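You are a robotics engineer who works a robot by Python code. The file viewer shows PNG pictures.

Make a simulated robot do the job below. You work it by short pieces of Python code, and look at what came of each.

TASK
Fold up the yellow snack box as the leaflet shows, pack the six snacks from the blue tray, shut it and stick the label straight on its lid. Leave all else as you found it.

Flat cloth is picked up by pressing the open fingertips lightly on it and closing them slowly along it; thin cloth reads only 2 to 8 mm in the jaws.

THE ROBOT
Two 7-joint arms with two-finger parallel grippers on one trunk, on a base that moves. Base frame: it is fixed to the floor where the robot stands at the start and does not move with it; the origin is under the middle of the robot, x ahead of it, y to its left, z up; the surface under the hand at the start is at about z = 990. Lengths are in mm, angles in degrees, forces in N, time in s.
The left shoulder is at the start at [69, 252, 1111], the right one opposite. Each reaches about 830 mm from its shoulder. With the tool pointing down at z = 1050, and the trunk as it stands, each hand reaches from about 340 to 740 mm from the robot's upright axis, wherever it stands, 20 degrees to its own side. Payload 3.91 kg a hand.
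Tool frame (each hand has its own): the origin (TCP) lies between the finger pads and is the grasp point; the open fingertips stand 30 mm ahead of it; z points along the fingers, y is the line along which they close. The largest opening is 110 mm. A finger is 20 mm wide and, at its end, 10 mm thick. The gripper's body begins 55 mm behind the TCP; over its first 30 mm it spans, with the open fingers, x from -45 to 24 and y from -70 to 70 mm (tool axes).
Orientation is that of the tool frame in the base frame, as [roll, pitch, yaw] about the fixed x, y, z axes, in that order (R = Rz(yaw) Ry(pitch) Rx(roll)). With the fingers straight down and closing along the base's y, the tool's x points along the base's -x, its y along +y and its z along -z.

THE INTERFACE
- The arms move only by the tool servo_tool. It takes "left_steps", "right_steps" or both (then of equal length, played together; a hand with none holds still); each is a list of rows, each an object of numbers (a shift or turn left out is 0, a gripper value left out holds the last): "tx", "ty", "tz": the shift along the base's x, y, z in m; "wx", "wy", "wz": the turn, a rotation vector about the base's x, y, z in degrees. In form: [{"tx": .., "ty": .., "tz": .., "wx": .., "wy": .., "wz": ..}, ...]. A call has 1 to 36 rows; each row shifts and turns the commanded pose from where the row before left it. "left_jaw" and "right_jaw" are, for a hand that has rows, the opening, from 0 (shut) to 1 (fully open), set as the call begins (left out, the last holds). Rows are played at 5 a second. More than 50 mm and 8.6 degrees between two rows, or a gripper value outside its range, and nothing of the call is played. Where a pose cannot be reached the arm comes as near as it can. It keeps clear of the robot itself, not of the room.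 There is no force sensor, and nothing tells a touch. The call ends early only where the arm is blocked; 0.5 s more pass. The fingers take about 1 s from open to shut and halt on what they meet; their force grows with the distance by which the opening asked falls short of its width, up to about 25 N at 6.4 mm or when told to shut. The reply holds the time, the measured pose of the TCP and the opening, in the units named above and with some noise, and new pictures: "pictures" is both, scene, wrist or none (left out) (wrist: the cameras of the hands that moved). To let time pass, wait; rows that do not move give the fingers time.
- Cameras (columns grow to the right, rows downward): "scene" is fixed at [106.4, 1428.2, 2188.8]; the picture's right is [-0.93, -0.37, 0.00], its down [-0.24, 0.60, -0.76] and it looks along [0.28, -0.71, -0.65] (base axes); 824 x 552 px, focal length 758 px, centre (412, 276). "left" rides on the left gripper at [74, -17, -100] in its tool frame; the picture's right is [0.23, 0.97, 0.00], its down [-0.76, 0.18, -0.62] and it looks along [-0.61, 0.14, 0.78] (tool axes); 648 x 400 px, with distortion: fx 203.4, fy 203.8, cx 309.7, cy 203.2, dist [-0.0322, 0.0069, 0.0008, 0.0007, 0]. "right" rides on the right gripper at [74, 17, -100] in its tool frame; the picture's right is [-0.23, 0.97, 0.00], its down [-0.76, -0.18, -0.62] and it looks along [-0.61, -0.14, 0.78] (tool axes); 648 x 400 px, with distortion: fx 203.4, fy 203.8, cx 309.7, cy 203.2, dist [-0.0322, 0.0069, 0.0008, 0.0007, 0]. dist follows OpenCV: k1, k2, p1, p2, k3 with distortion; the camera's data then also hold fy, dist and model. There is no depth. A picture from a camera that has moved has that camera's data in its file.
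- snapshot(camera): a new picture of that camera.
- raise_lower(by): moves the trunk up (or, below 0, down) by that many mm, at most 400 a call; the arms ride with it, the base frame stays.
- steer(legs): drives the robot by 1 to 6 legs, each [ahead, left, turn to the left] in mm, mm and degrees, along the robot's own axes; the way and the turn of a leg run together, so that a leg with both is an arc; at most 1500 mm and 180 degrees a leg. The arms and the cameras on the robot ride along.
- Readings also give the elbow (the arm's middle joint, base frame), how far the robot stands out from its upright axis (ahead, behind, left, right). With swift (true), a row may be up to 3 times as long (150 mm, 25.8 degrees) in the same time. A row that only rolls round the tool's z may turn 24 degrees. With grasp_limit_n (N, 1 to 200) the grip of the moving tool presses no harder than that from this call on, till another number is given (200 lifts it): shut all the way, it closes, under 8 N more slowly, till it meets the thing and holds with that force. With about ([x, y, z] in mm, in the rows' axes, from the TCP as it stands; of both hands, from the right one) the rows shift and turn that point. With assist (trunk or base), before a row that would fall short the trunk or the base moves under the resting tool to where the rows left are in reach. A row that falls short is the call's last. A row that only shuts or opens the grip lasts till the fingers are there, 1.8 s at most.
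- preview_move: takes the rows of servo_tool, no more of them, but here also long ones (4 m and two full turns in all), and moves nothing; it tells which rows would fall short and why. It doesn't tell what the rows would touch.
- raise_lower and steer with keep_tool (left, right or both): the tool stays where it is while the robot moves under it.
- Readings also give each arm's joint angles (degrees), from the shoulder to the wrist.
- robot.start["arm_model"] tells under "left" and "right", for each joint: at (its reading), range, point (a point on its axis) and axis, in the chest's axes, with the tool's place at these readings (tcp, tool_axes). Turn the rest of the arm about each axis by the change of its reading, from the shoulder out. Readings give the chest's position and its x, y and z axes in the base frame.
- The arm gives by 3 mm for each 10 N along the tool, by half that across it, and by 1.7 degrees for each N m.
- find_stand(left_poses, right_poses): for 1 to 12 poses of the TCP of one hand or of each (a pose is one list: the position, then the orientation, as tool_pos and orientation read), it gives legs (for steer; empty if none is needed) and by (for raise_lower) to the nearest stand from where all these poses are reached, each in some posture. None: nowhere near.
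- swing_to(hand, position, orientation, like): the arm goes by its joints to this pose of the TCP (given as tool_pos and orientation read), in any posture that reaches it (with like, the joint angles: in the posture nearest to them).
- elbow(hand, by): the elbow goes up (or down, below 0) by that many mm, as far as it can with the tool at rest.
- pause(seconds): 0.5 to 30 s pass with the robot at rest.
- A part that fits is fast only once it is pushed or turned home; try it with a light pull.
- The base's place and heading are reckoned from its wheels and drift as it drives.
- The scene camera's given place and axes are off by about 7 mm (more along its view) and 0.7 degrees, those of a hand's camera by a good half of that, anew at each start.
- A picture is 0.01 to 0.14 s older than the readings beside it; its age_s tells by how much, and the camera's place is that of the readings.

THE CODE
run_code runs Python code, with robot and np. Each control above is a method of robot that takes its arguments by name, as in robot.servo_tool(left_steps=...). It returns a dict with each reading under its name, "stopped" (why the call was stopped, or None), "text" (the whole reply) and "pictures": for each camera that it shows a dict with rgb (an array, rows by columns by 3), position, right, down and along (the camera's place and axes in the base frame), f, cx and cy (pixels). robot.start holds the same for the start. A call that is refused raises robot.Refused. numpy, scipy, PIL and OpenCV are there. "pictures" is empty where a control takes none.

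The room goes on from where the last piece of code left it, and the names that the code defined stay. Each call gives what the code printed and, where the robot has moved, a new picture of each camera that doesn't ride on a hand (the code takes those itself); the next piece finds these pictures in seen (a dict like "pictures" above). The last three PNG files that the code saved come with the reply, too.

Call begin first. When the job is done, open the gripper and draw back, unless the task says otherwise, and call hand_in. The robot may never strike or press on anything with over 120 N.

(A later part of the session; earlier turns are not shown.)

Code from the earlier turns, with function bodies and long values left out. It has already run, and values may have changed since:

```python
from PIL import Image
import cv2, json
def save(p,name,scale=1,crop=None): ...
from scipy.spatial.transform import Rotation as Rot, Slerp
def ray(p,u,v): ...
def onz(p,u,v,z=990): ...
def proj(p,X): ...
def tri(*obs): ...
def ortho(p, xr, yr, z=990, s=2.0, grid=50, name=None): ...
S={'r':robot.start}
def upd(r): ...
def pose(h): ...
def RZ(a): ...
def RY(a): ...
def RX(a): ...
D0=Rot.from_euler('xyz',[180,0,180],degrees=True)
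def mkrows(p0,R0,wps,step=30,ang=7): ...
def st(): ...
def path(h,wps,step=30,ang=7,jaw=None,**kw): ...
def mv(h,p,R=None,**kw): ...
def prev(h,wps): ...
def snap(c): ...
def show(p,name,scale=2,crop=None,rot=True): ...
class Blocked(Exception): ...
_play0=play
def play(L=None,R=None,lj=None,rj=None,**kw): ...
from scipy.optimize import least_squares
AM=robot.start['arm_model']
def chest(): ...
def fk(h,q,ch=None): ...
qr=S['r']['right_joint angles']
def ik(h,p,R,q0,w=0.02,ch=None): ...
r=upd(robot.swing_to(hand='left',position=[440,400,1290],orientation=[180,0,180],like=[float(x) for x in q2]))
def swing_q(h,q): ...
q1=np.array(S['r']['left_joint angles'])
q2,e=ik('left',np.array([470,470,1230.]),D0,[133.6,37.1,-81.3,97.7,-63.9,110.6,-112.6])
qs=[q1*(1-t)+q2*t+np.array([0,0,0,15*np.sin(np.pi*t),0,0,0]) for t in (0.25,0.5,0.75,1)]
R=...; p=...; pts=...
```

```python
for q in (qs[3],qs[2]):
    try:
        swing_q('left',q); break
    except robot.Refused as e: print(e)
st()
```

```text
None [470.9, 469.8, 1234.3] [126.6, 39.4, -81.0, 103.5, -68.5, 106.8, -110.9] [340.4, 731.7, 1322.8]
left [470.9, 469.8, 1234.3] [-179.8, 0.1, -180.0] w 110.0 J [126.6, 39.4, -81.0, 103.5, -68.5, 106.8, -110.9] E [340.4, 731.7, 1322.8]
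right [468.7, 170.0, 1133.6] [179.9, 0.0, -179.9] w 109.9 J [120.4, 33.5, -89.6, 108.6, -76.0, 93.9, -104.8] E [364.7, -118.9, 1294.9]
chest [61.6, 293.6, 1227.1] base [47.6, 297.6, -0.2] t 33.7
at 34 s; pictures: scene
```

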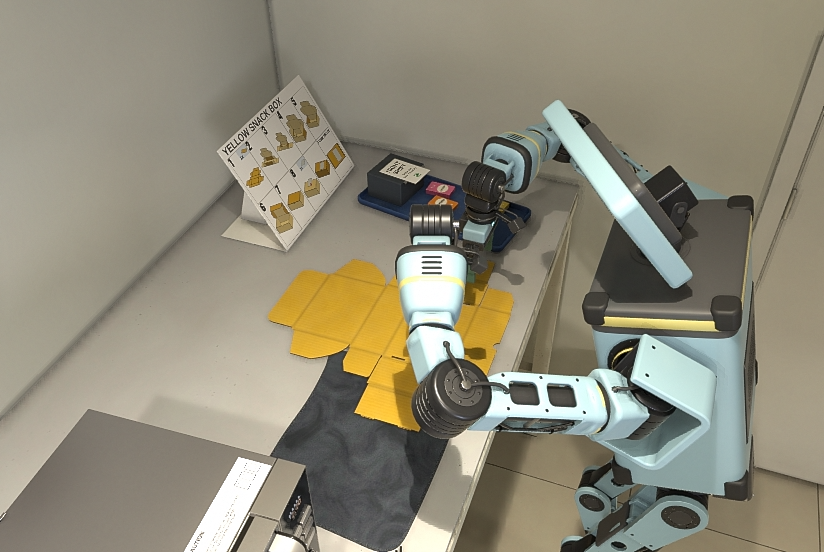

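```python
def play(L=None,R=None,lj=None,rj=None,**kw):
    ok=_play0(L,R,lj,rj,**kw)
    t=S['r']['text']
    if (not ok) or 'out of reach' in t or 'short' in t:
        print([l for l in t.split('\n') if 'row' in l or 'short' in l]); st()
        for h in ('left','right'): sync(h)
        raise Blocked()
    return True
def _play0(L=None,R=None,lj=None,rj=None,**kw):
    n=max(len(L or []),len(R or []))
    if L is not None: L=L+[{'tx':0}]*(n-len(L))
    if R is not None: R=R+[{'tx':0}]*(n-len(R))
    for i in range(0,n,36):
        a=dict(kw)
        if L is not None:
            a['left_steps']=L[i:i+36]
            if lj is not None: a['left_jaw']=float(lj)
        if R is not None:
            a['right_steps']=R[i:i+36]
            if rj is not None: a['right_jaw']=float(rj)
        r=upd(robot.servo_tool(**a))
        if r['stopped'] or 'out of reach' in r['text']:
            print('STOPPED',r['stopped']); return False
    return True
C={}
def sync(h): C[h]=pose(h)
def rep(h):
    p,R=pose(h)
    print(h,'at',p,'err',p-C[h][0],'rot',(R*C[h][1].inv()).as_rotvec(degrees=True),'w',S['r'][h+'_width'],'J',np.round(S['r'][h+'_joint angles']).astype(int))
def go(h,wps,step=25,ang=6,jaw=None,quiet=False,**kw):
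    wps=[(np.array(p,float),R) for p,R in wps]
    rows=mkrows(*C[h],wps,step,ang); C[h]=wps[-1]
    play(L=rows,lj=jaw,**kw) if h=='left' else play(R=rows,rj=jaw,**kw)
    if not quiet: rep(h)
def to(h,p,R=None,**kw): go(h,[(p,R if R is not None else C[h][1])],**kw)
def by(h,d,**kw): to(h,C[h][0]+np.array(d,float),**kw)
def jaw(h,j,**kw):
    play(L=[{'tx':0}],lj=j,**kw) if h=='left' else play(R=[{'tx':0}],rj=j,**kw)
def wait(t=0.5): upd(robot.pause(seconds=t))
def settle(h):
    wait(0.5); t=C[h]; sync(h); go(h,[t],quiet=True); rep(h)
def go2(wl,wr,step=25,ang=6,lj=None,rj=None,quiet=False,**kw):
    L=[];R=[]; cl,cr=C['left'],C['right']
    for a,b in zip(wl,wr):
        a=(np.array(a[0],float),a[1]); b=(np.array(b[0],float),b[1])
        n=max(len(mkrows(*cl,[a],step,ang)),len(mkrows(*cr,[b],step,ang)))
        for lst,c,w in((L,cl,a),(R,cr,b)):
            one=mkrows(*c,[w],1e9,1e9)[0]; lst+= [{k:v/n for k,v in one.items()}]*n
        cl,cr=a,b
    C['left'],C['right']=cl,cr
    play(L,R,lj,rj,**kw)
    if not quiet: rep('left');rep('right')
def snap(c):
    p=dict(robot.snapshot(camera=c)['pictures'][c]); p['cam']=c; return p
sync('left');sync('right')
cal=[]
for (x,y,z,yaw,pit) in [(470,160,1130,0,0),(440,170,1090,0,0),(520,150,1150,50,0),(540,120,1100,70,0),(600,160,1160,0,-5),(470,150,1110,25,-15)]:
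    go2([([x,594-y,z],RZ(-yaw)*RY(pit)*D0)],[([x,y,z],RZ(yaw)*RY(pit)*D0)])
    wait(0.5)
    for h in('left','right'):
        p=snap(h); p['tool']=pose(h); cal.append(p)
st()
Image.fromarray(np.vstack([np.hstack([np.asarray(cal[i+j]['rgb'])[::-1,::-1] for j in (0,1)]) for i in range(0,12,2)]).astype(np.uint8)).save('a.png')
```

```text
left at [ 470.2  434.  1130.8] err [0.2 0.  0.8] rot [ 0.1 -0.1  0.1] w 110.0 J [ 123   37  -91  111  -75   94 -106]
right at [ 470.3  159.4 1128.3] err [ 0.3 -0.6 -1.7] rot [0.1 0.  0.1] w 109.9 J [ 121   35  -89  110  -76   94 -105]
left at [ 439.   424.9 1088.7] err [-1.   0.9 -1.3] rot [ 0.1 -0.2  0.2] w 110.0 J [120  38 -93 118 -79  90 -99]
right at [ 442.2  169.7 1088.5] err [ 2.2 -0.3 -1.5] rot [ 0.1 -0.1  0.1] w 109.9 J [118  35 -91 117 -80  91 -99]
left at [ 519.   443.6 1150.5] err [-1.  -0.4  0.5] rot [ 0.3 -0.2 -0.2] w 110.0 J [ 121   34  -88   98  -77   98 -165]
right at [ 521.8  149.  1148.3] err [ 1.8 -1.  -1.7] rot [ 0.4 -0.2  0.2] w 109.9 J [ 119   33  -86   97  -78   99 -165]
STOPPED None
['left hand out of reach, approached as far as the arm can: row 2 (row 2: joint 7 at its end (1 is at the shoulder); short by 8.0 mm and 3.0 degrees)', 'right hand out of reach, approached as far as the arm can: row 2 (row 2: joint 7 at its end (1 is at the shoulder); short by 8.0 mm and 3.0 degrees)']
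left [526.9, 455.7, 1132.3] [179.8, 0.1, 122.7] w 110.0 J [105.0, 33.9, -69.6, 98.7, -88.7, 109.4, -172.3] E [377.4, 703.3, 1217.1]
right [527.6, 136.9, 1130.4] [-180.0, 0.3, -122.6] w 109.9 J [108.6, 33.2, -75.0, 97.6, -86.2, 105.3, -172.6] E [373.0, -116.3, 1237.4]
chest [63.6, 294.0, 1222.7] base [47.5, 297.6, -0.2] t 41.0
Traceback (most recent call last):
  File "code17", line 59, in <module>
    go2([([x,594-y,z],RZ(-yaw)*RY(pit)*D0)],[([x,y,z],RZ(yaw)*RY(pit)*D0)])
    ~~~^^^^^^^^^^^^^^^^^^^^^^^^^^^^^^^^^^^^^^^^^^^^^^^^^^^^^^^^^^^^^^^^^^^^
  File "code17", line 52, in go2
    play(L,R,lj,rj,**kw)
    ~~~~^^^^^^^^^^^^^^^^
  File "code17", line 8, in play
    raise Blocked()
Blocked
at 41 s; pictures: scene
```

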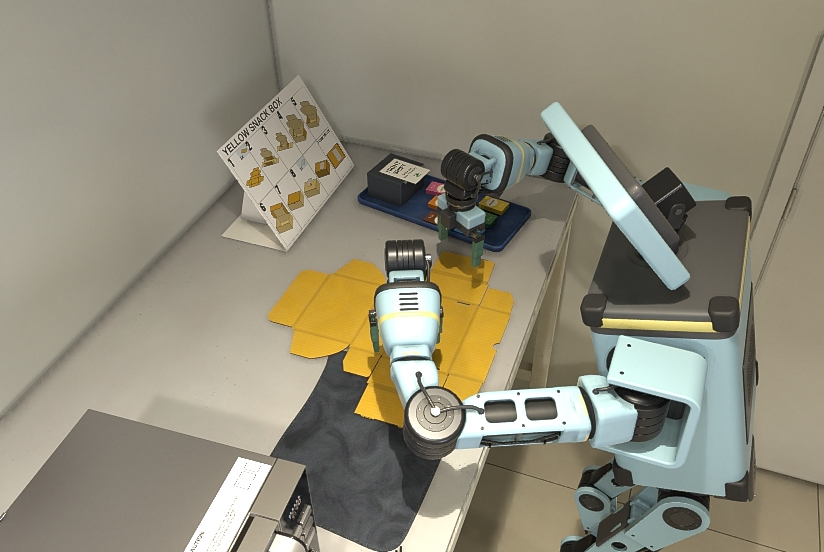

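```python
for (x,y,z,yaw,pit) in [(600,160,1160,0,-5),(620,150,1120,25,-15),(520,170,1120,-45,10),(560,170,1130,-85,0)]:
    go2([([x,594-y,z],RZ(-yaw)*RY(pit)*D0)],[([x,y,z],RZ(yaw)*RY(pit)*D0)])
    wait(0.5)
    for h in('left','right'):
        p=snap(h); p['tool']=pose(h); cal.append(p)
st()
Image.fromarray(np.vstack([np.hstack([np.asarray(cal[i+j]['rgb'])[::-1,::-1][150:] for j in (0,1)]) for i in range(0,len(cal),2)]).astype(np.uint8)).save('a.png')
```

```text
left at [ 600.   434.1 1158.5] err [ 0.   0.1 -1.5] rot [-0.  -0.   0.1] w 110.0 J [ 115   26  -81   80  -88  101 -125]
right at [ 600.2  161.6 1161.6] err [0.2 1.6 1.6] rot [0.1 0.3 0. ] w 109.9 J [ 114   24  -79   78  -89  102 -125]
left at [ 620.4  442.3 1118.2] err [ 0.4 -1.7 -1.8] rot [ 0.3 -0.  -0.1] w 110.0 J [ 111   32  -82   87  -94   88 -150]
right at [ 620.1  151.7 1120.9] err [0.1 1.7 0.9] rot [-0.1  0.   0.2] w 109.9 J [ 110   30  -80   86  -96   89 -150]
left at [ 518.5  424.6 1118.9] err [-1.5  0.6 -1.1] rot [-0.1  0.1 -0.5] w 110.0 J [111  33 -81  95 -76  98 -71]
right at [ 521.1  169.9 1120.4] err [ 1.1 -0.1  0.4] rot [ 0.4  0.2 -0.2] w 109.9 J [109  31 -78  94 -78 100 -70]
left at [ 560.4  423.5 1129.1] err [ 0.4 -0.5 -0.9] rot [ 0.2 -0.1 -0.1] w 110.0 J [116  28 -86  88 -82  98 -34]
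right at [ 560.5  170.  1129.1] err [ 0.5  0.  -0.9] rot [0.3 0.1 0. ] w 109.9 J [114  26 -83  87 -83 100 -34]
left [560.3, 423.5, 1129.2] [-180.0, 0.1, -95.1] w 110.0 J [116.3, 28.1, -86.3, 88.3, -82.0, 98.4, -33.8] E [388.3, 677.2, 1270.5]
right [560.4, 170.0, 1129.4] [-180.0, -0.3, 95.1] w 109.9 J [114.4, 26.4, -83.4, 87.1, -83.4, 100.0, -33.7] E [386.4, -80.5, 1261.4]
chest [64.3, 294.0, 1222.7] base [47.6, 297.6, -0.2] t 51.7
at 52 s; pictures: scene, a.png
```

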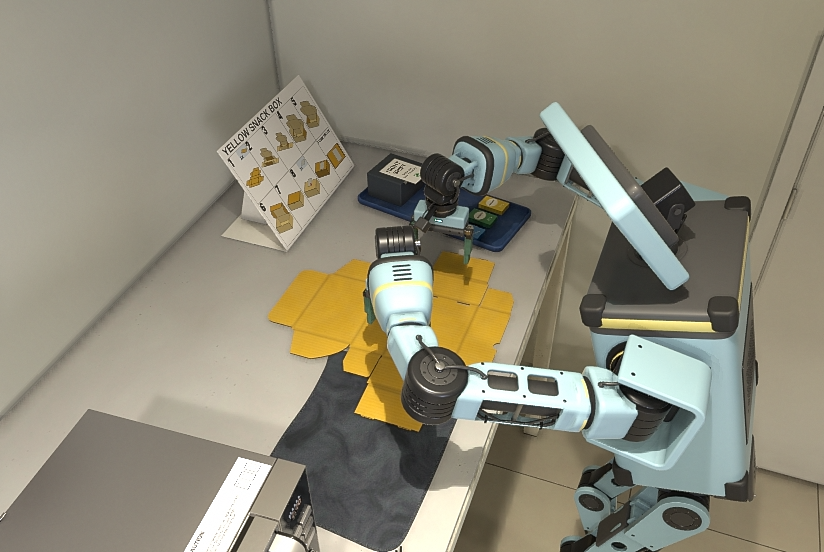

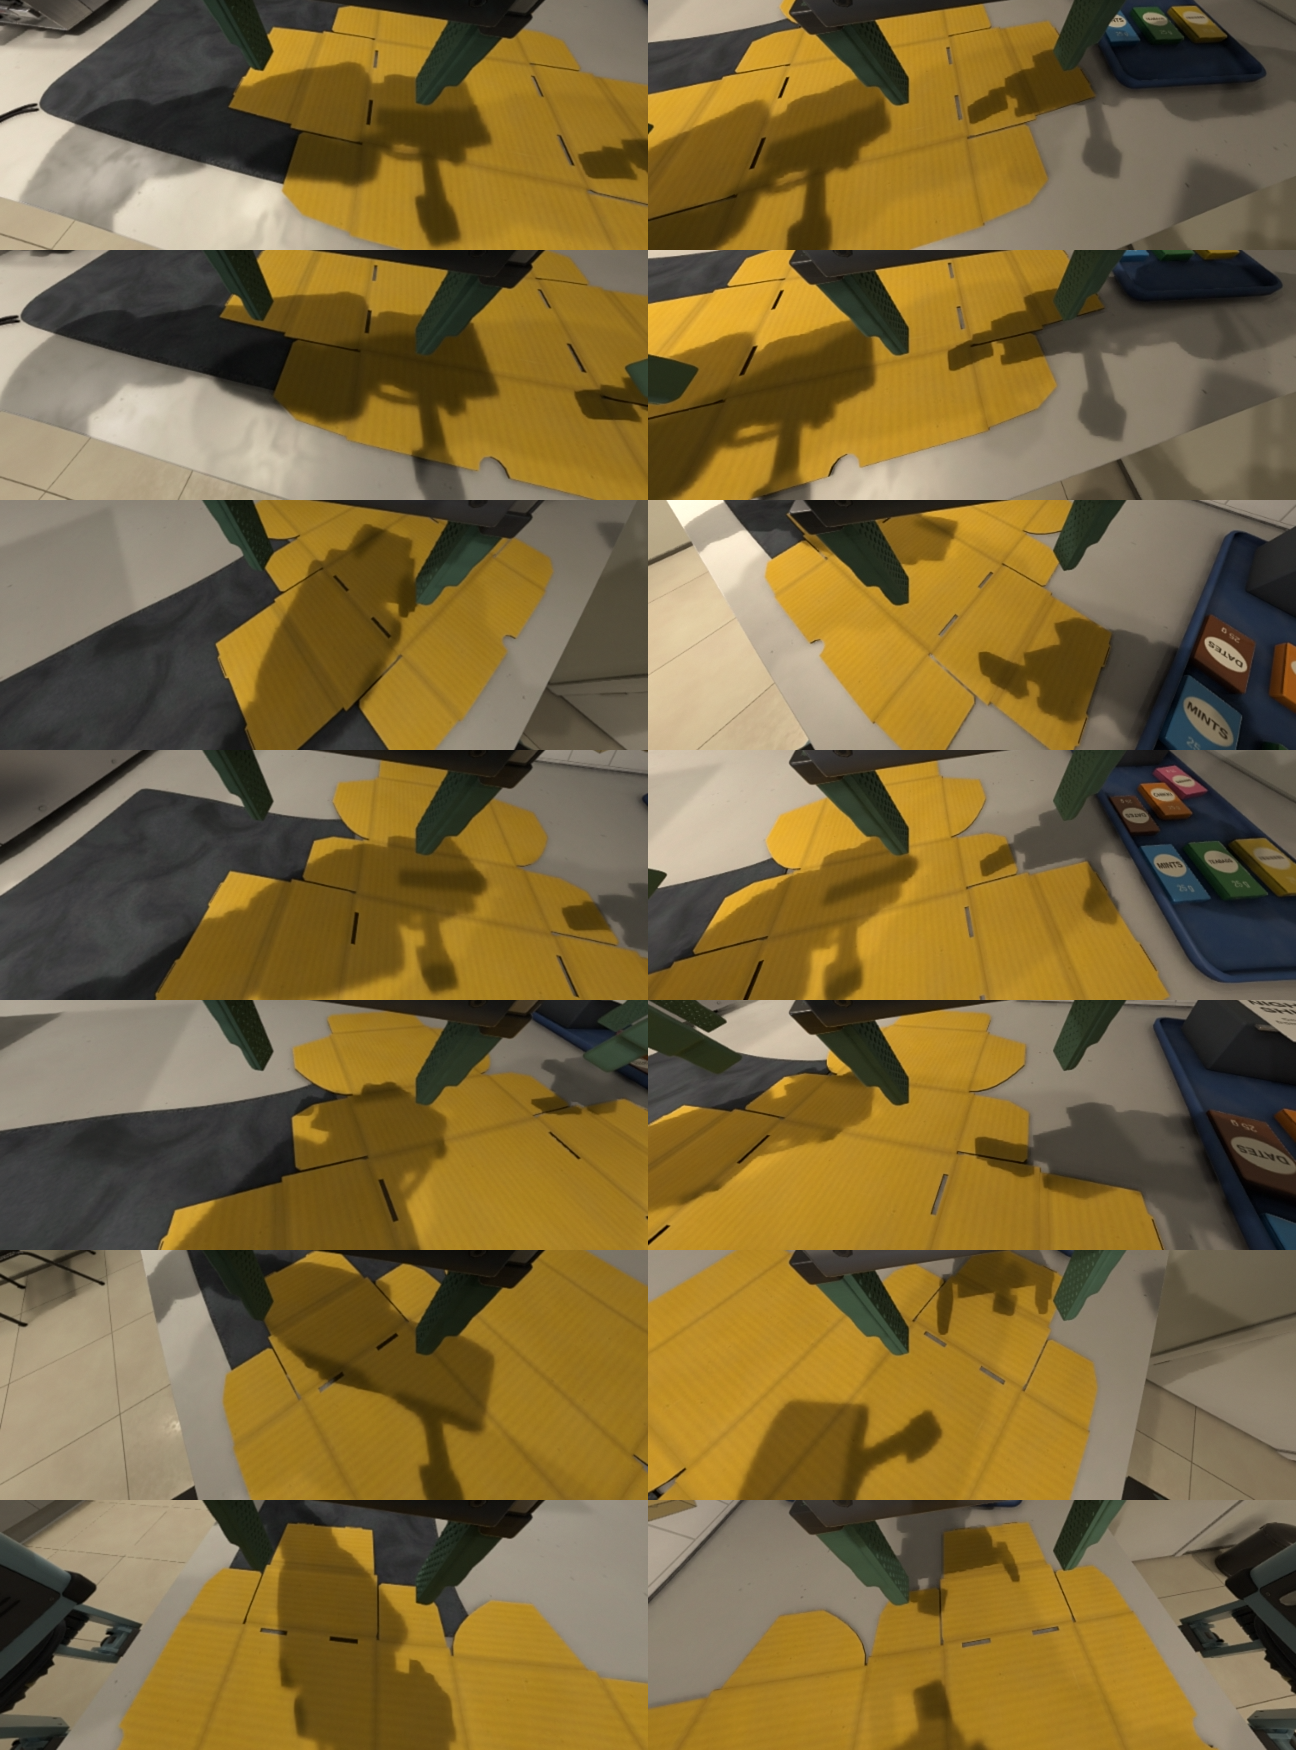

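```python
def yel(rgb):
    a=np.asarray(rgb).astype(np.float32); return np.clip(((a[...,0]-a[...,2])/(a.sum(2)+25)-0.10)/0.28,0,1)
gm={}
for h in('left','right'):
    stack=np.array([np.asarray(p['rgb']).astype(np.float32) for p in cal if p['cam']==h])
    green=((stack[...,1]>stack[...,0]+4).mean(0)>0.6).astype(np.uint8)
    m=cv2.dilate(green,np.ones((9,9),np.uint8))
    for u in range(648):
        v=int(212+(u-150)*0.12) if h=='left' else int(212+(480-u)*0.12)
        m[v:,u]=1
    gm[h]=m
def patch(p,F,z,half=18,s=4):
    g=np.arange(-half,half+1e-6,1/s); Yy,Xx=np.meshgrid(F[1]-g,F[0]-g)
    P=np.stack([Xx.ravel(),Yy.ravel(),np.full(Xx.size,z)],1)
    if (((P-p['position'])@p['along'])<30).any(): return None
    uv=proj(p,P).astype(np.float32)
    if uv.min()<1 or uv[:,0].max()>646 or uv[:,1].max()>398: return None
    if gm[p['cam']][uv[:,1].astype(int),uv[:,0].astype(int)].any(): return None
    if 'Y' not in p: p['Y']=yel(p['rgb'])
    return cv2.remap(p['Y'],uv[:,0].reshape(Xx.shape),uv[:,1].reshape(Xx.shape),cv2.INTER_LINEAR)
FE=[(577,186),(498,185),(575,405),(494,403),(388,292),(463,110),(615,115),(455,478),(612,485),(690,175),(686,420),(612,20),(472,17),(460,571),(600,574),(398,112),(392,470),(458,180),(457,408),(614,184),(612,411)]
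FE=[np.array(f,float) for f in FE]
def refit(p,d):
    q=dict(p); Rt=p['tool'][1].as_matrix()
    dR=Rt@Rot.from_rotvec(np.radians(d[3:6])).as_matrix()@Rt.T
    q['position']=p['position']+Rt@d[:3]
    for k in('right','down','along'): q[k]=dR@p[k]
    return q
CAL={'left':np.zeros(6),'right':np.zeros(6)}; z0=990.
for it in range(3):
    obs=[]
    cs=[refit(p,CAL[p['cam']]) for p in cal]
    for j,F in enumerate(FE):
        ps_=[(i,patch(p,F,z0,26)) for i,p in enumerate(cs)]; ps_=[(i,a) for i,a in ps_ if a is not None]
        if len(ps_)<2: continue
        i0=min(ps_,key=lambda t:np.linalg.norm(cs[t[0]]['position']-np.r_[F,z0]))[0]
        T=patch(cs[i0],F,z0,19)
        for i,a in ps_:
            m=cv2.matchTemplate(a,T,cv2.TM_CCOEFF_NORMED); _,mx,_,loc=cv2.minMaxLoc(m)
            if mx<0.8: continue
            X=np.array([F[0]-(loc[1]-28)/4,F[1]-(loc[0]-28)/4,z0])
            obs.append((i,j,proj(cs[i],X)[0]))
    nF=len(FE)
    def res(x):
        out=[]; cc=[refit(p,x[:6] if p['cam']=='left' else x[6:12]) for p in cal]
        for i,j,uv in obs: out+=list(proj(cc[i],[x[13+2*j],x[14+2*j],x[12]])[0]-uv)
        return np.r_[out,x[[0,1,2,6,7,8]]/4,x[[3,4,5,9,10,11]]/0.5,(x[13:]-np.ravel(FE))/100]
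    s=least_squares(res,np.r_[CAL['left'],CAL['right'],z0,np.ravel(FE)],loss='soft_l1',f_scale=0.7)
    CAL={'left':s.x[:6],'right':s.x[6:12]}; z0=s.x[12]
    print(len(obs),np.round(s.x[:13],2).tolist(),np.median(np.abs(s.fun[:2*len(obs)])))
```

```text
73 [-0.17, 1.5, 1.91, 0.18, 0.26, -0.0, -0.39, 1.76, 1.24, 0.22, 0.13, -0.25, 992.56] 0.37833977792020335
69 [-0.11, 1.95, 0.37, 0.21, 0.26, 0.04, -1.06, 2.61, 0.63, 0.44, 0.21, -0.31, 994.13] 0.3658557523106083
69 [-0.19, 2.03, 0.33, 0.24, 0.26, 0.04, -1.22, 2.69, 0.45, 0.46, 0.24, -0.3, 994.26] 0.36658019595499525
at 52 s; pictures: none, as the robot has not moved
```

```python
def snap(c):
    p=dict(robot.snapshot(camera=c)['pictures'][c]); p['cam']=c
    if c=='scene': return p
    p['tool']=pose(c); return refit(p,CAL[c])
cs=[refit(p,CAL[p['cam']]) for p in cal]
ims=[]
for p in cs[:2]:
    t,R=p['tool']; im=cv2.resize(np.asarray(p['rgb']).astype(np.uint8),None,fx=6,fy=6,interpolation=cv2.INTER_CUBIC)
    for x in(-10,10):
        for y in(-65,-55,55,65):
            u,v=proj(p,t+R.apply([x,y,30]))[0]; cv2.circle(im,(int(u*6+2.5),int(v*6+2.5)),4,(255,0,0),-1)
    ims.append(im[120*6:240*6,190*6:450*6][::-1,::-1])
Image.fromarray(np.vstack(ims)).save('a.png')
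def mosaic(cs,xr,yr,z,s=2.2,name='o.png'):
    xs=np.arange(xr[1],xr[0],-1/s); ys=np.arange(yr[1],yr[0],-1/s); Y,X=np.meshgrid(ys,xs)
    P=np.stack([X.ravel(),Y.ravel(),np.full(X.size,z)],1); acc=0;W=1e-30
    for p in cs:
        uv=proj(p,P).astype(np.float32); d=P-p['position']; dist=np.linalg.norm(d,axis=1); ca=(d@p['along'])/dist
        u,v=uv[:,0].reshape(X.shape),uv[:,1].reshape(X.shape)
        ok=cv2.remap((1-gm[p['cam']]).astype(np.float32),u,v,cv2.INTER_NEAREST)*(ca>0.45).reshape(X.shape)
        w=ok*((200/dist)**8).reshape(X.shape)
        acc=acc+cv2.remap(np.asarray(p['rgb']).astype(np.float32),u,v,cv2.INTER_CUBIC)*w[...,None]; W=W+w
    im=np.clip(acc/W[...,None],0,255).astype(np.uint8); ov=im.copy()
    for x in range(int(np.ceil(xr[0]/50))*50,int(xr[1]),50):
        r=int(round((xr[1]-x)*s)); cv2.line(ov,(0,r),(im.shape[1],r),(0,255,255),1); cv2.putText(im,str(x),(2,r-2),0,0.45,(255,0,0),1)
    for y in range(int(np.ceil(yr[0]/50))*50,int(yr[1]),50):
        c=int(round((yr[1]-y)*s)); cv2.line(ov,(c,0),(c,im.shape[0]),(0,255,255),1); cv2.putText(im,str(y),(c+2,12),0,0.45,(255,0,0),1)
    Image.fromarray(cv2.addWeighted(ov,0.25,im,0.75,0)).save(name)
mosaic(cs,(320,940),(0,600),z0,s=2.5)
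```

```text
code20:19: RuntimeWarning: overflow encountered in cast
  uv=proj(p,P).astype(np.float32); d=P-p['position']; dist=np.linalg.norm(d,axis=1); ca=(d@p['along'])/dist
at 52 s; pictures: a.png, o.png
```

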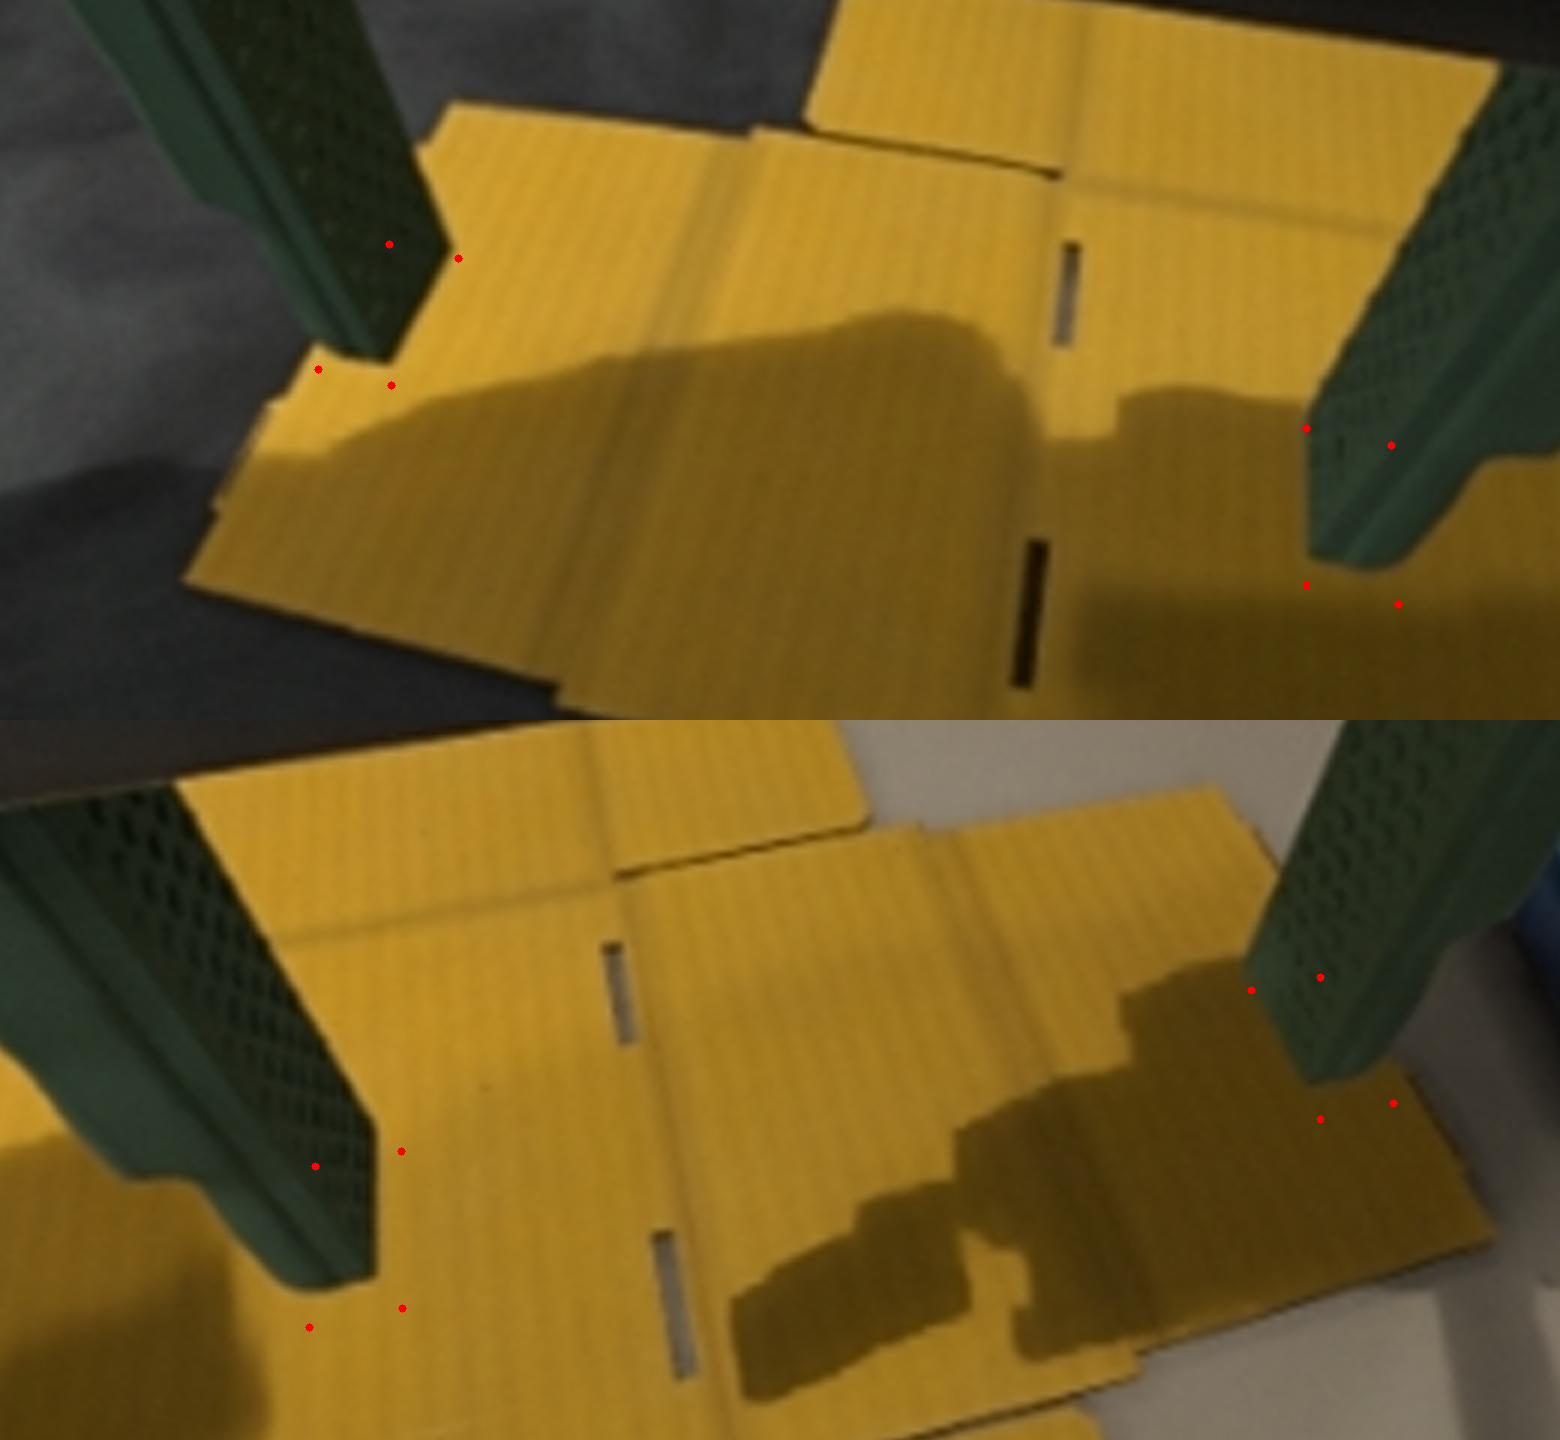

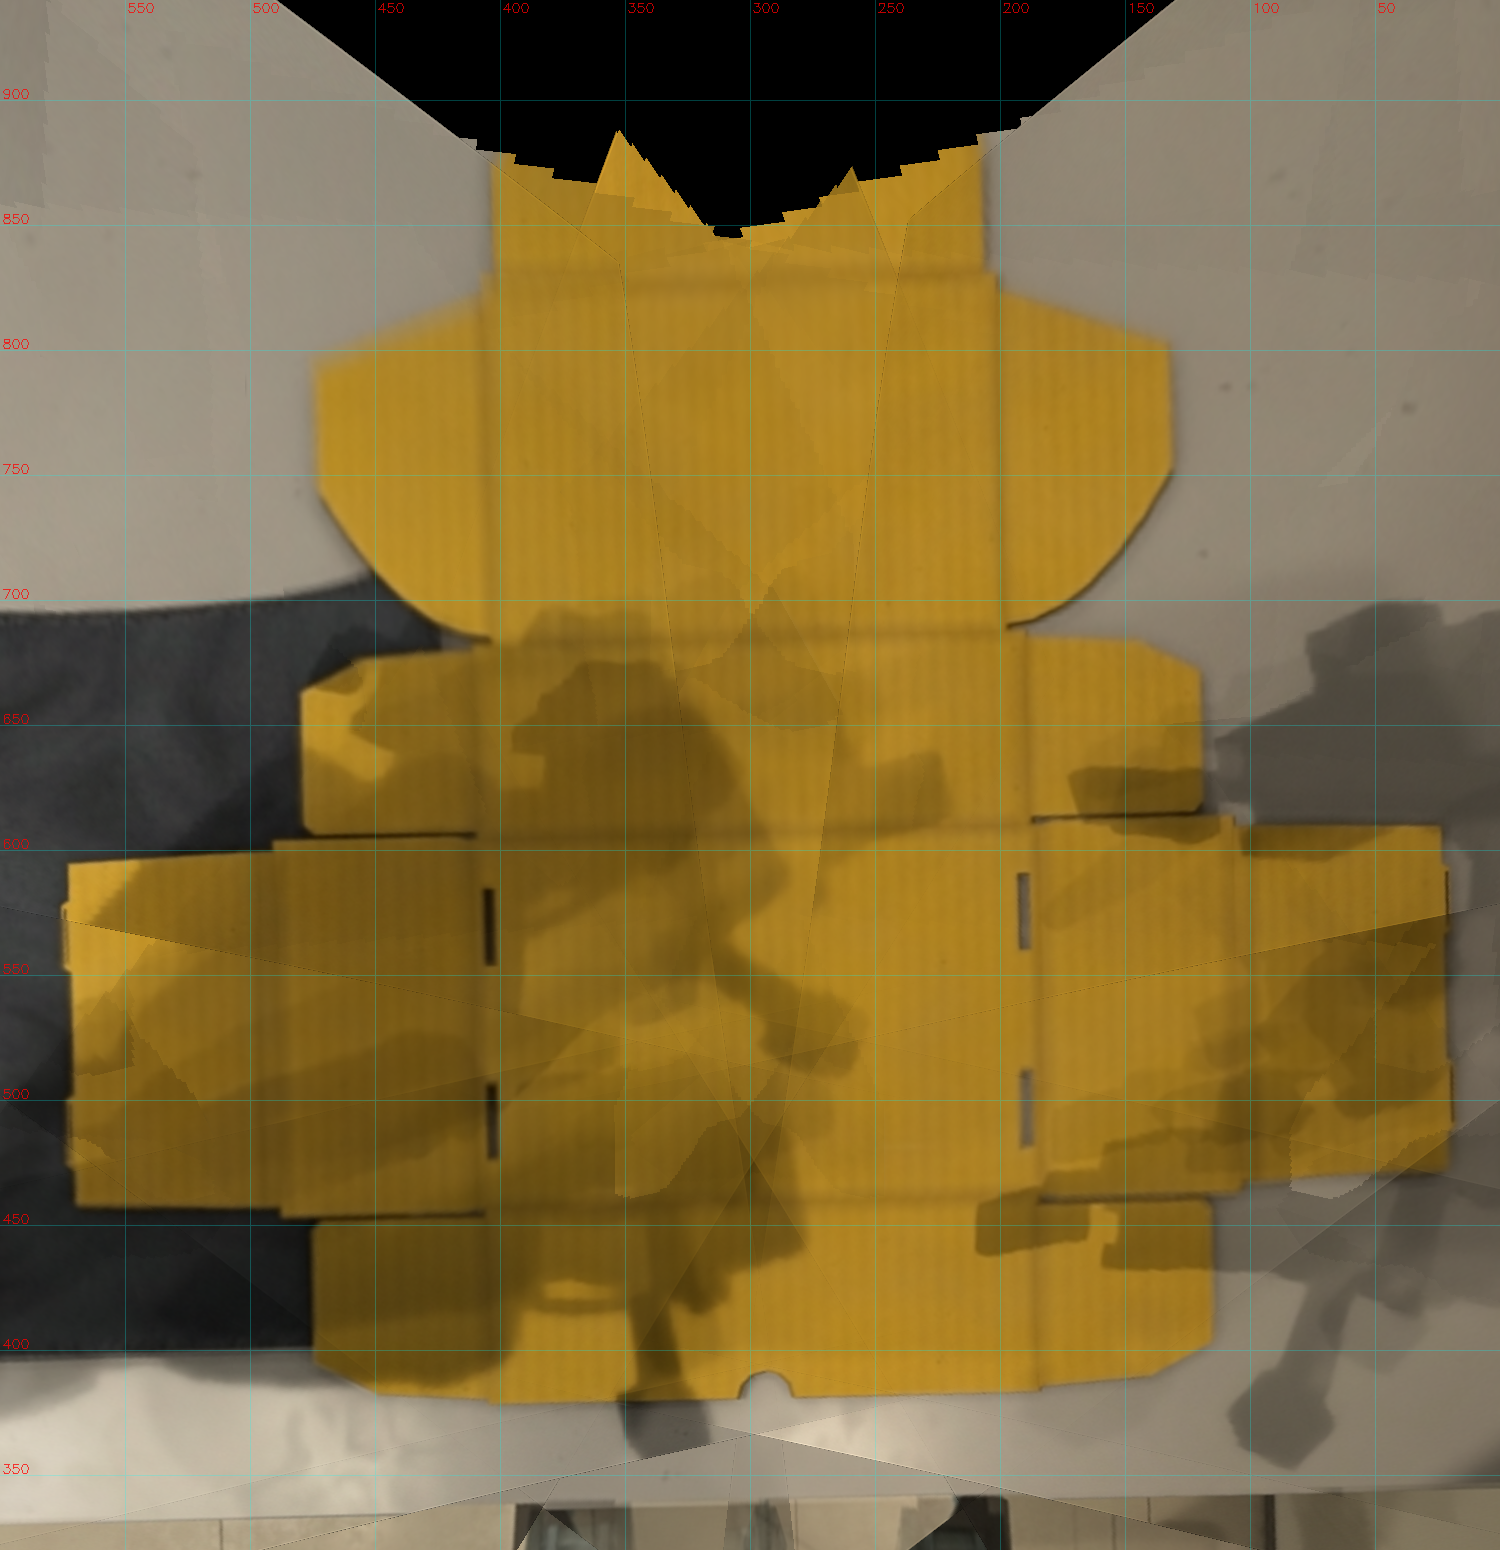

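```python
def T(p,R,off=(0,0,30)): return (np.array(p,float)-R.apply(off),R)
def tipof(h,off=(0,0,30)):
    p,R=pose(h); return p+R.apply(off)
go2([T([560,390,1060],D0)],[T([440,200,1060],D0)],lj=0,rj=0)
go2([T([560,375,1010],D0)],[T([360,235,1060],D0)])
to('right',*T([360,235,1010],D0))
settle('left');settle('right')
def probe(h,d=(0,0,-1.5),n=16,lim=2.5):
    e0=None; d=np.array(d,float); u=d/np.linalg.norm(d)
    for i in range(n):
        by(h,d,quiet=True); e=(C[h][0]-pose(h)[0])@u
        if e0 is None: e0=e
        print(' cmd',C[h][0],'tip',tipof(h),'lag %.1f'%e)
        if e-e0>lim: break
probe('left')
```

```text
left at [ 559.1  389.8 1087.1] err [-0.9 -0.2 -2.9] rot [-0.2  0.1 -0.1] w 0.0 J [ 110   24  -85   88  -87   97 -116]
right at [ 439.6  198.9 1088.8] err [-0.4 -1.1 -1.2] rot [ 0.1 -0.   0. ] w 0.2 J [108  30 -81 114 -85  98 -95]
left at [ 559.7  374.9 1038. ] err [-0.3 -0.1 -2. ] rot [-0.2  0.1 -0.1] w 0.0 J [ 107   22  -88   87  -90   92 -115]
right at [ 359.2  235.7 1090.3] err [-0.8  0.7  0.3] rot [-0.  -0.1 -0.1] w 0.2 J [110  24 -81 126 -82  97 -78]
right at [ 359.7  235.  1040. ] err [-0.3  0.   0. ] rot [-0. -0.  0.] w 0.2 J [104  24 -86 127 -89  94 -78]
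left at [ 559.4  375.2 1040.1] err [-0.6  0.2  0.1] rot [-0.2  0.1 -0.1] w 0.0 J [ 107   22  -88   87  -90   92 -115]
right at [ 359.7  235.  1040.1] err [-0.3  0.   0.1] rot [ 0.1 -0.   0. ] w 0.2 J [104  24 -86 127 -89  94 -78]
 cmd [ 560.   375.  1038.5] tip [ 561.2  375.4 1008.9] lag 0.4
 cmd [ 560.  375. 1037.] tip [ 560.2  374.4 1006.9] lag -0.1
 cmd [ 560.   375.  1035.5] tip [ 559.5  374.7 1005.7] lag 0.2
 cmd [ 560.  375. 1034.] tip [ 558.3  374.2 1004.9] lag 0.9
 cmd [ 560.   375.  1032.5] tip [ 558.9  374.  1002.9] lag 0.4
 cmd [ 560.  375. 1031.] tip [ 561.1  375.1 1001.9] lag 0.9
 cmd [ 560.   375.  1029.5] tip [559.4 375.5 999.4] lag -0.1
 cmd [ 560.  375. 1028.] tip [560.9 374.5 999.1] lag 1.1
 cmd [ 560.   375.  1026.5] tip [560.3 374.4 997.3] lag 0.8
 cmd [ 560.  375. 1025.] tip [559.8 373.9 995.4] lag 0.4
 cmd [ 560.   375.  1023.5] tip [560.  374.5 994.1] lag 0.6
 cmd [ 560.  375. 1022.] tip [560.  374.1 994. ] lag 2.0
 cmd [ 560.   375.  1020.5] tip [560.7 374.7 993.4] lag 2.9
 cmd [ 560.  375. 1019.] tip [560.6 374.6 993. ] lag 4.0
at 67 s; pictures: scene
```

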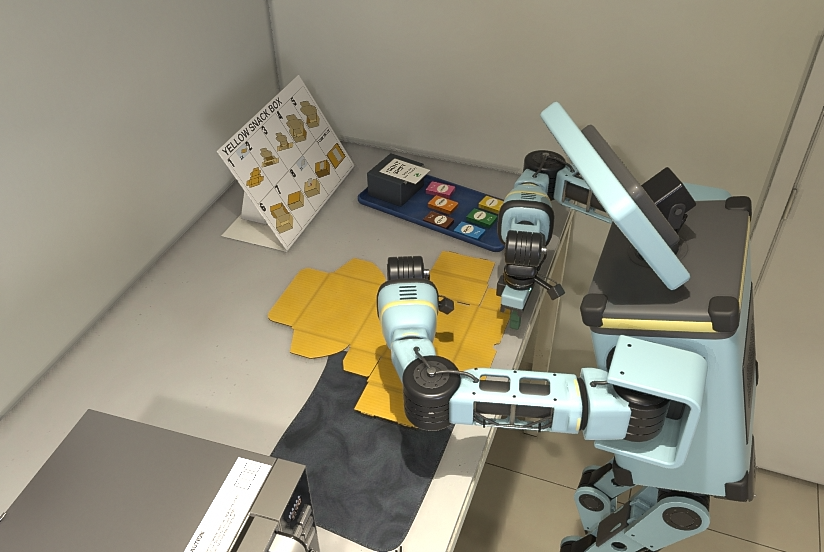

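```python
by('right',[0,0,-10]); probe('right',lim=2.0)
pr=snap('right'); pl=snap('left'); show(pr,'a.png',4,(170,60,470,260)); show(pl,'b.png',2); st()
```

```text
right at [ 361.   236.2 1029.5] err [ 1.   1.2 -0.5] rot [ 0.1 -0.   0. ] w 0.2 J [104  24 -87 127 -91  93 -78]
 cmd [ 360.   235.  1028.5] tip [361.1 236.2 997.9] lag -0.6
 cmd [ 360.  235. 1027.] tip [360.4 237.1 996.6] lag -0.4
 cmd [ 360.   235.  1025.5] tip [360.6 236.1 994.5] lag -1.0
 cmd [ 360.  235. 1024.] tip [360.3 233.9 993.8] lag -0.2
 cmd [ 360.   235.  1022.5] tip [361.  235.8 992.5] lag 0.0
 cmd [ 360.  235. 1021.] tip [360.9 235.8 990.9] lag -0.1
 cmd [ 360.   235.  1019.5] tip [359.5 236.8 990.8] lag 1.3
 cmd [ 360.  235. 1018.] tip [359.6 236.8 990.8] lag 2.8
left [560.3, 374.5, 1023.0] [180.0, 0.2, 179.9] w 0.0 J [105.5, 22.1, -89.1, 87.2, -91.4, 90.4, -114.7] E [403.1, 640.4, 1211.4]
right [359.5, 236.7, 1020.8] [179.9, 0.1, -180.0] w 0.2 J [102.5, 24.6, -87.5, 127.0, -92.7, 92.7, -78.0] E [396.8, -72.3, 1194.7]
chest [62.9, 294.5, 1223.1] base [47.6, 297.6, -0.2] t 71.0
at 71 s; pictures: scene, a.png, b.png
```

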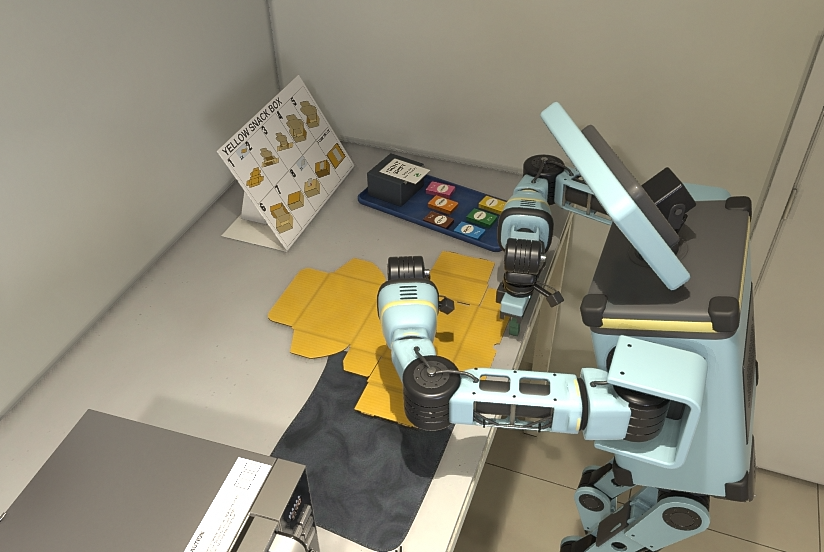

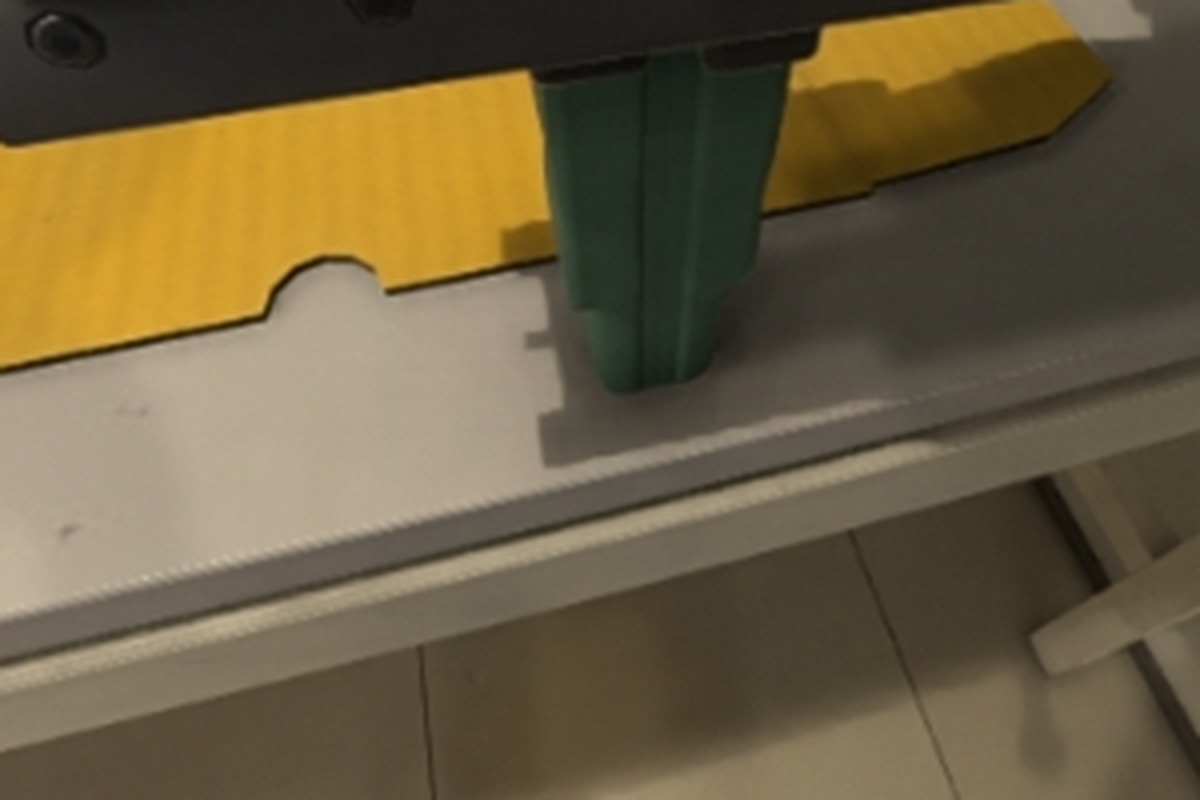

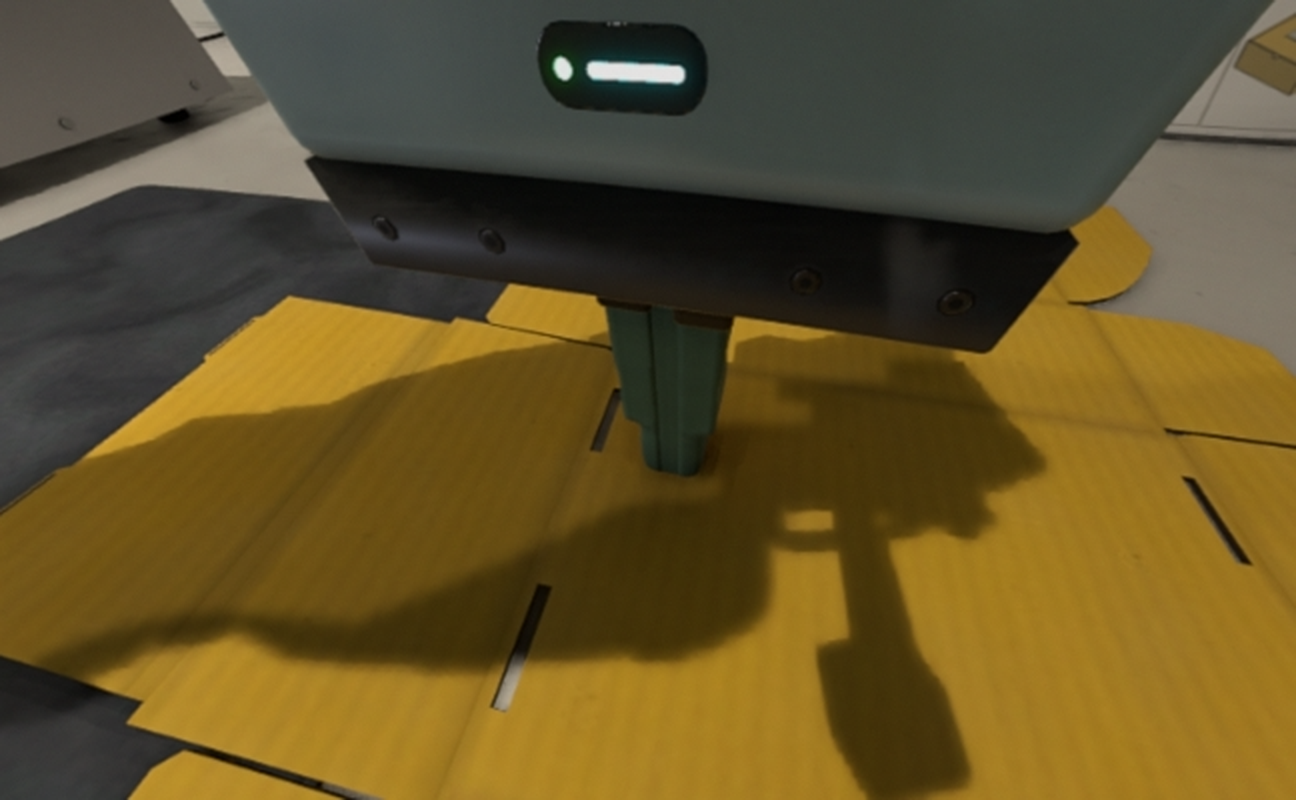

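```python
to('right',[360,235,1021.3]); to('right',[368,235,1021.0],step=4)
probe('right',d=(1.5,0,0),n=7,lim=2.0); rep('left')
pr=snap('right'); show(pr,'a.png',4,(170,60,470,260))
```

```text
right at [ 360.1  234.9 1020.8] err [ 0.1 -0.1 -0.5] rot [ 0.1 -0.   0. ] w 0.2 J [103  25 -87 127 -92  93 -78]
right at [ 369.   235.7 1019.7] err [ 1.   0.7 -1.3] rot [-0. -0.  0.] w 0.2 J [103  25 -87 126 -92  93 -80]
 cmd [ 369.5  235.  1021. ] tip [369.4 235.7 990.9] lag 0.1
 cmd [ 371.  235. 1021.] tip [370.7 235.4 991.3] lag 0.3
 cmd [ 372.5  235.  1021. ] tip [371.8 235.6 990.8] lag 0.6
 cmd [ 374.  235. 1021.] tip [374.5 236.1 990.8] lag -0.6
 cmd [ 375.5  235.  1021. ] tip [374.8 235.4 990.1] lag 0.6
 cmd [ 377.  235. 1021.] tip [376.  235.7 989.9] lag 0.9
 cmd [ 378.5  235.  1021. ] tip [377.3 235.1 990.6] lag 1.0
left at [ 559.3  373.1 1022.5] err [-0.7 -1.9  3.5] rot [ 0.4 -0.4 -0.1] w 0.0 J [ 106   22  -89   87  -92   90 -115]
at 76 s; pictures: scene, a.png
```

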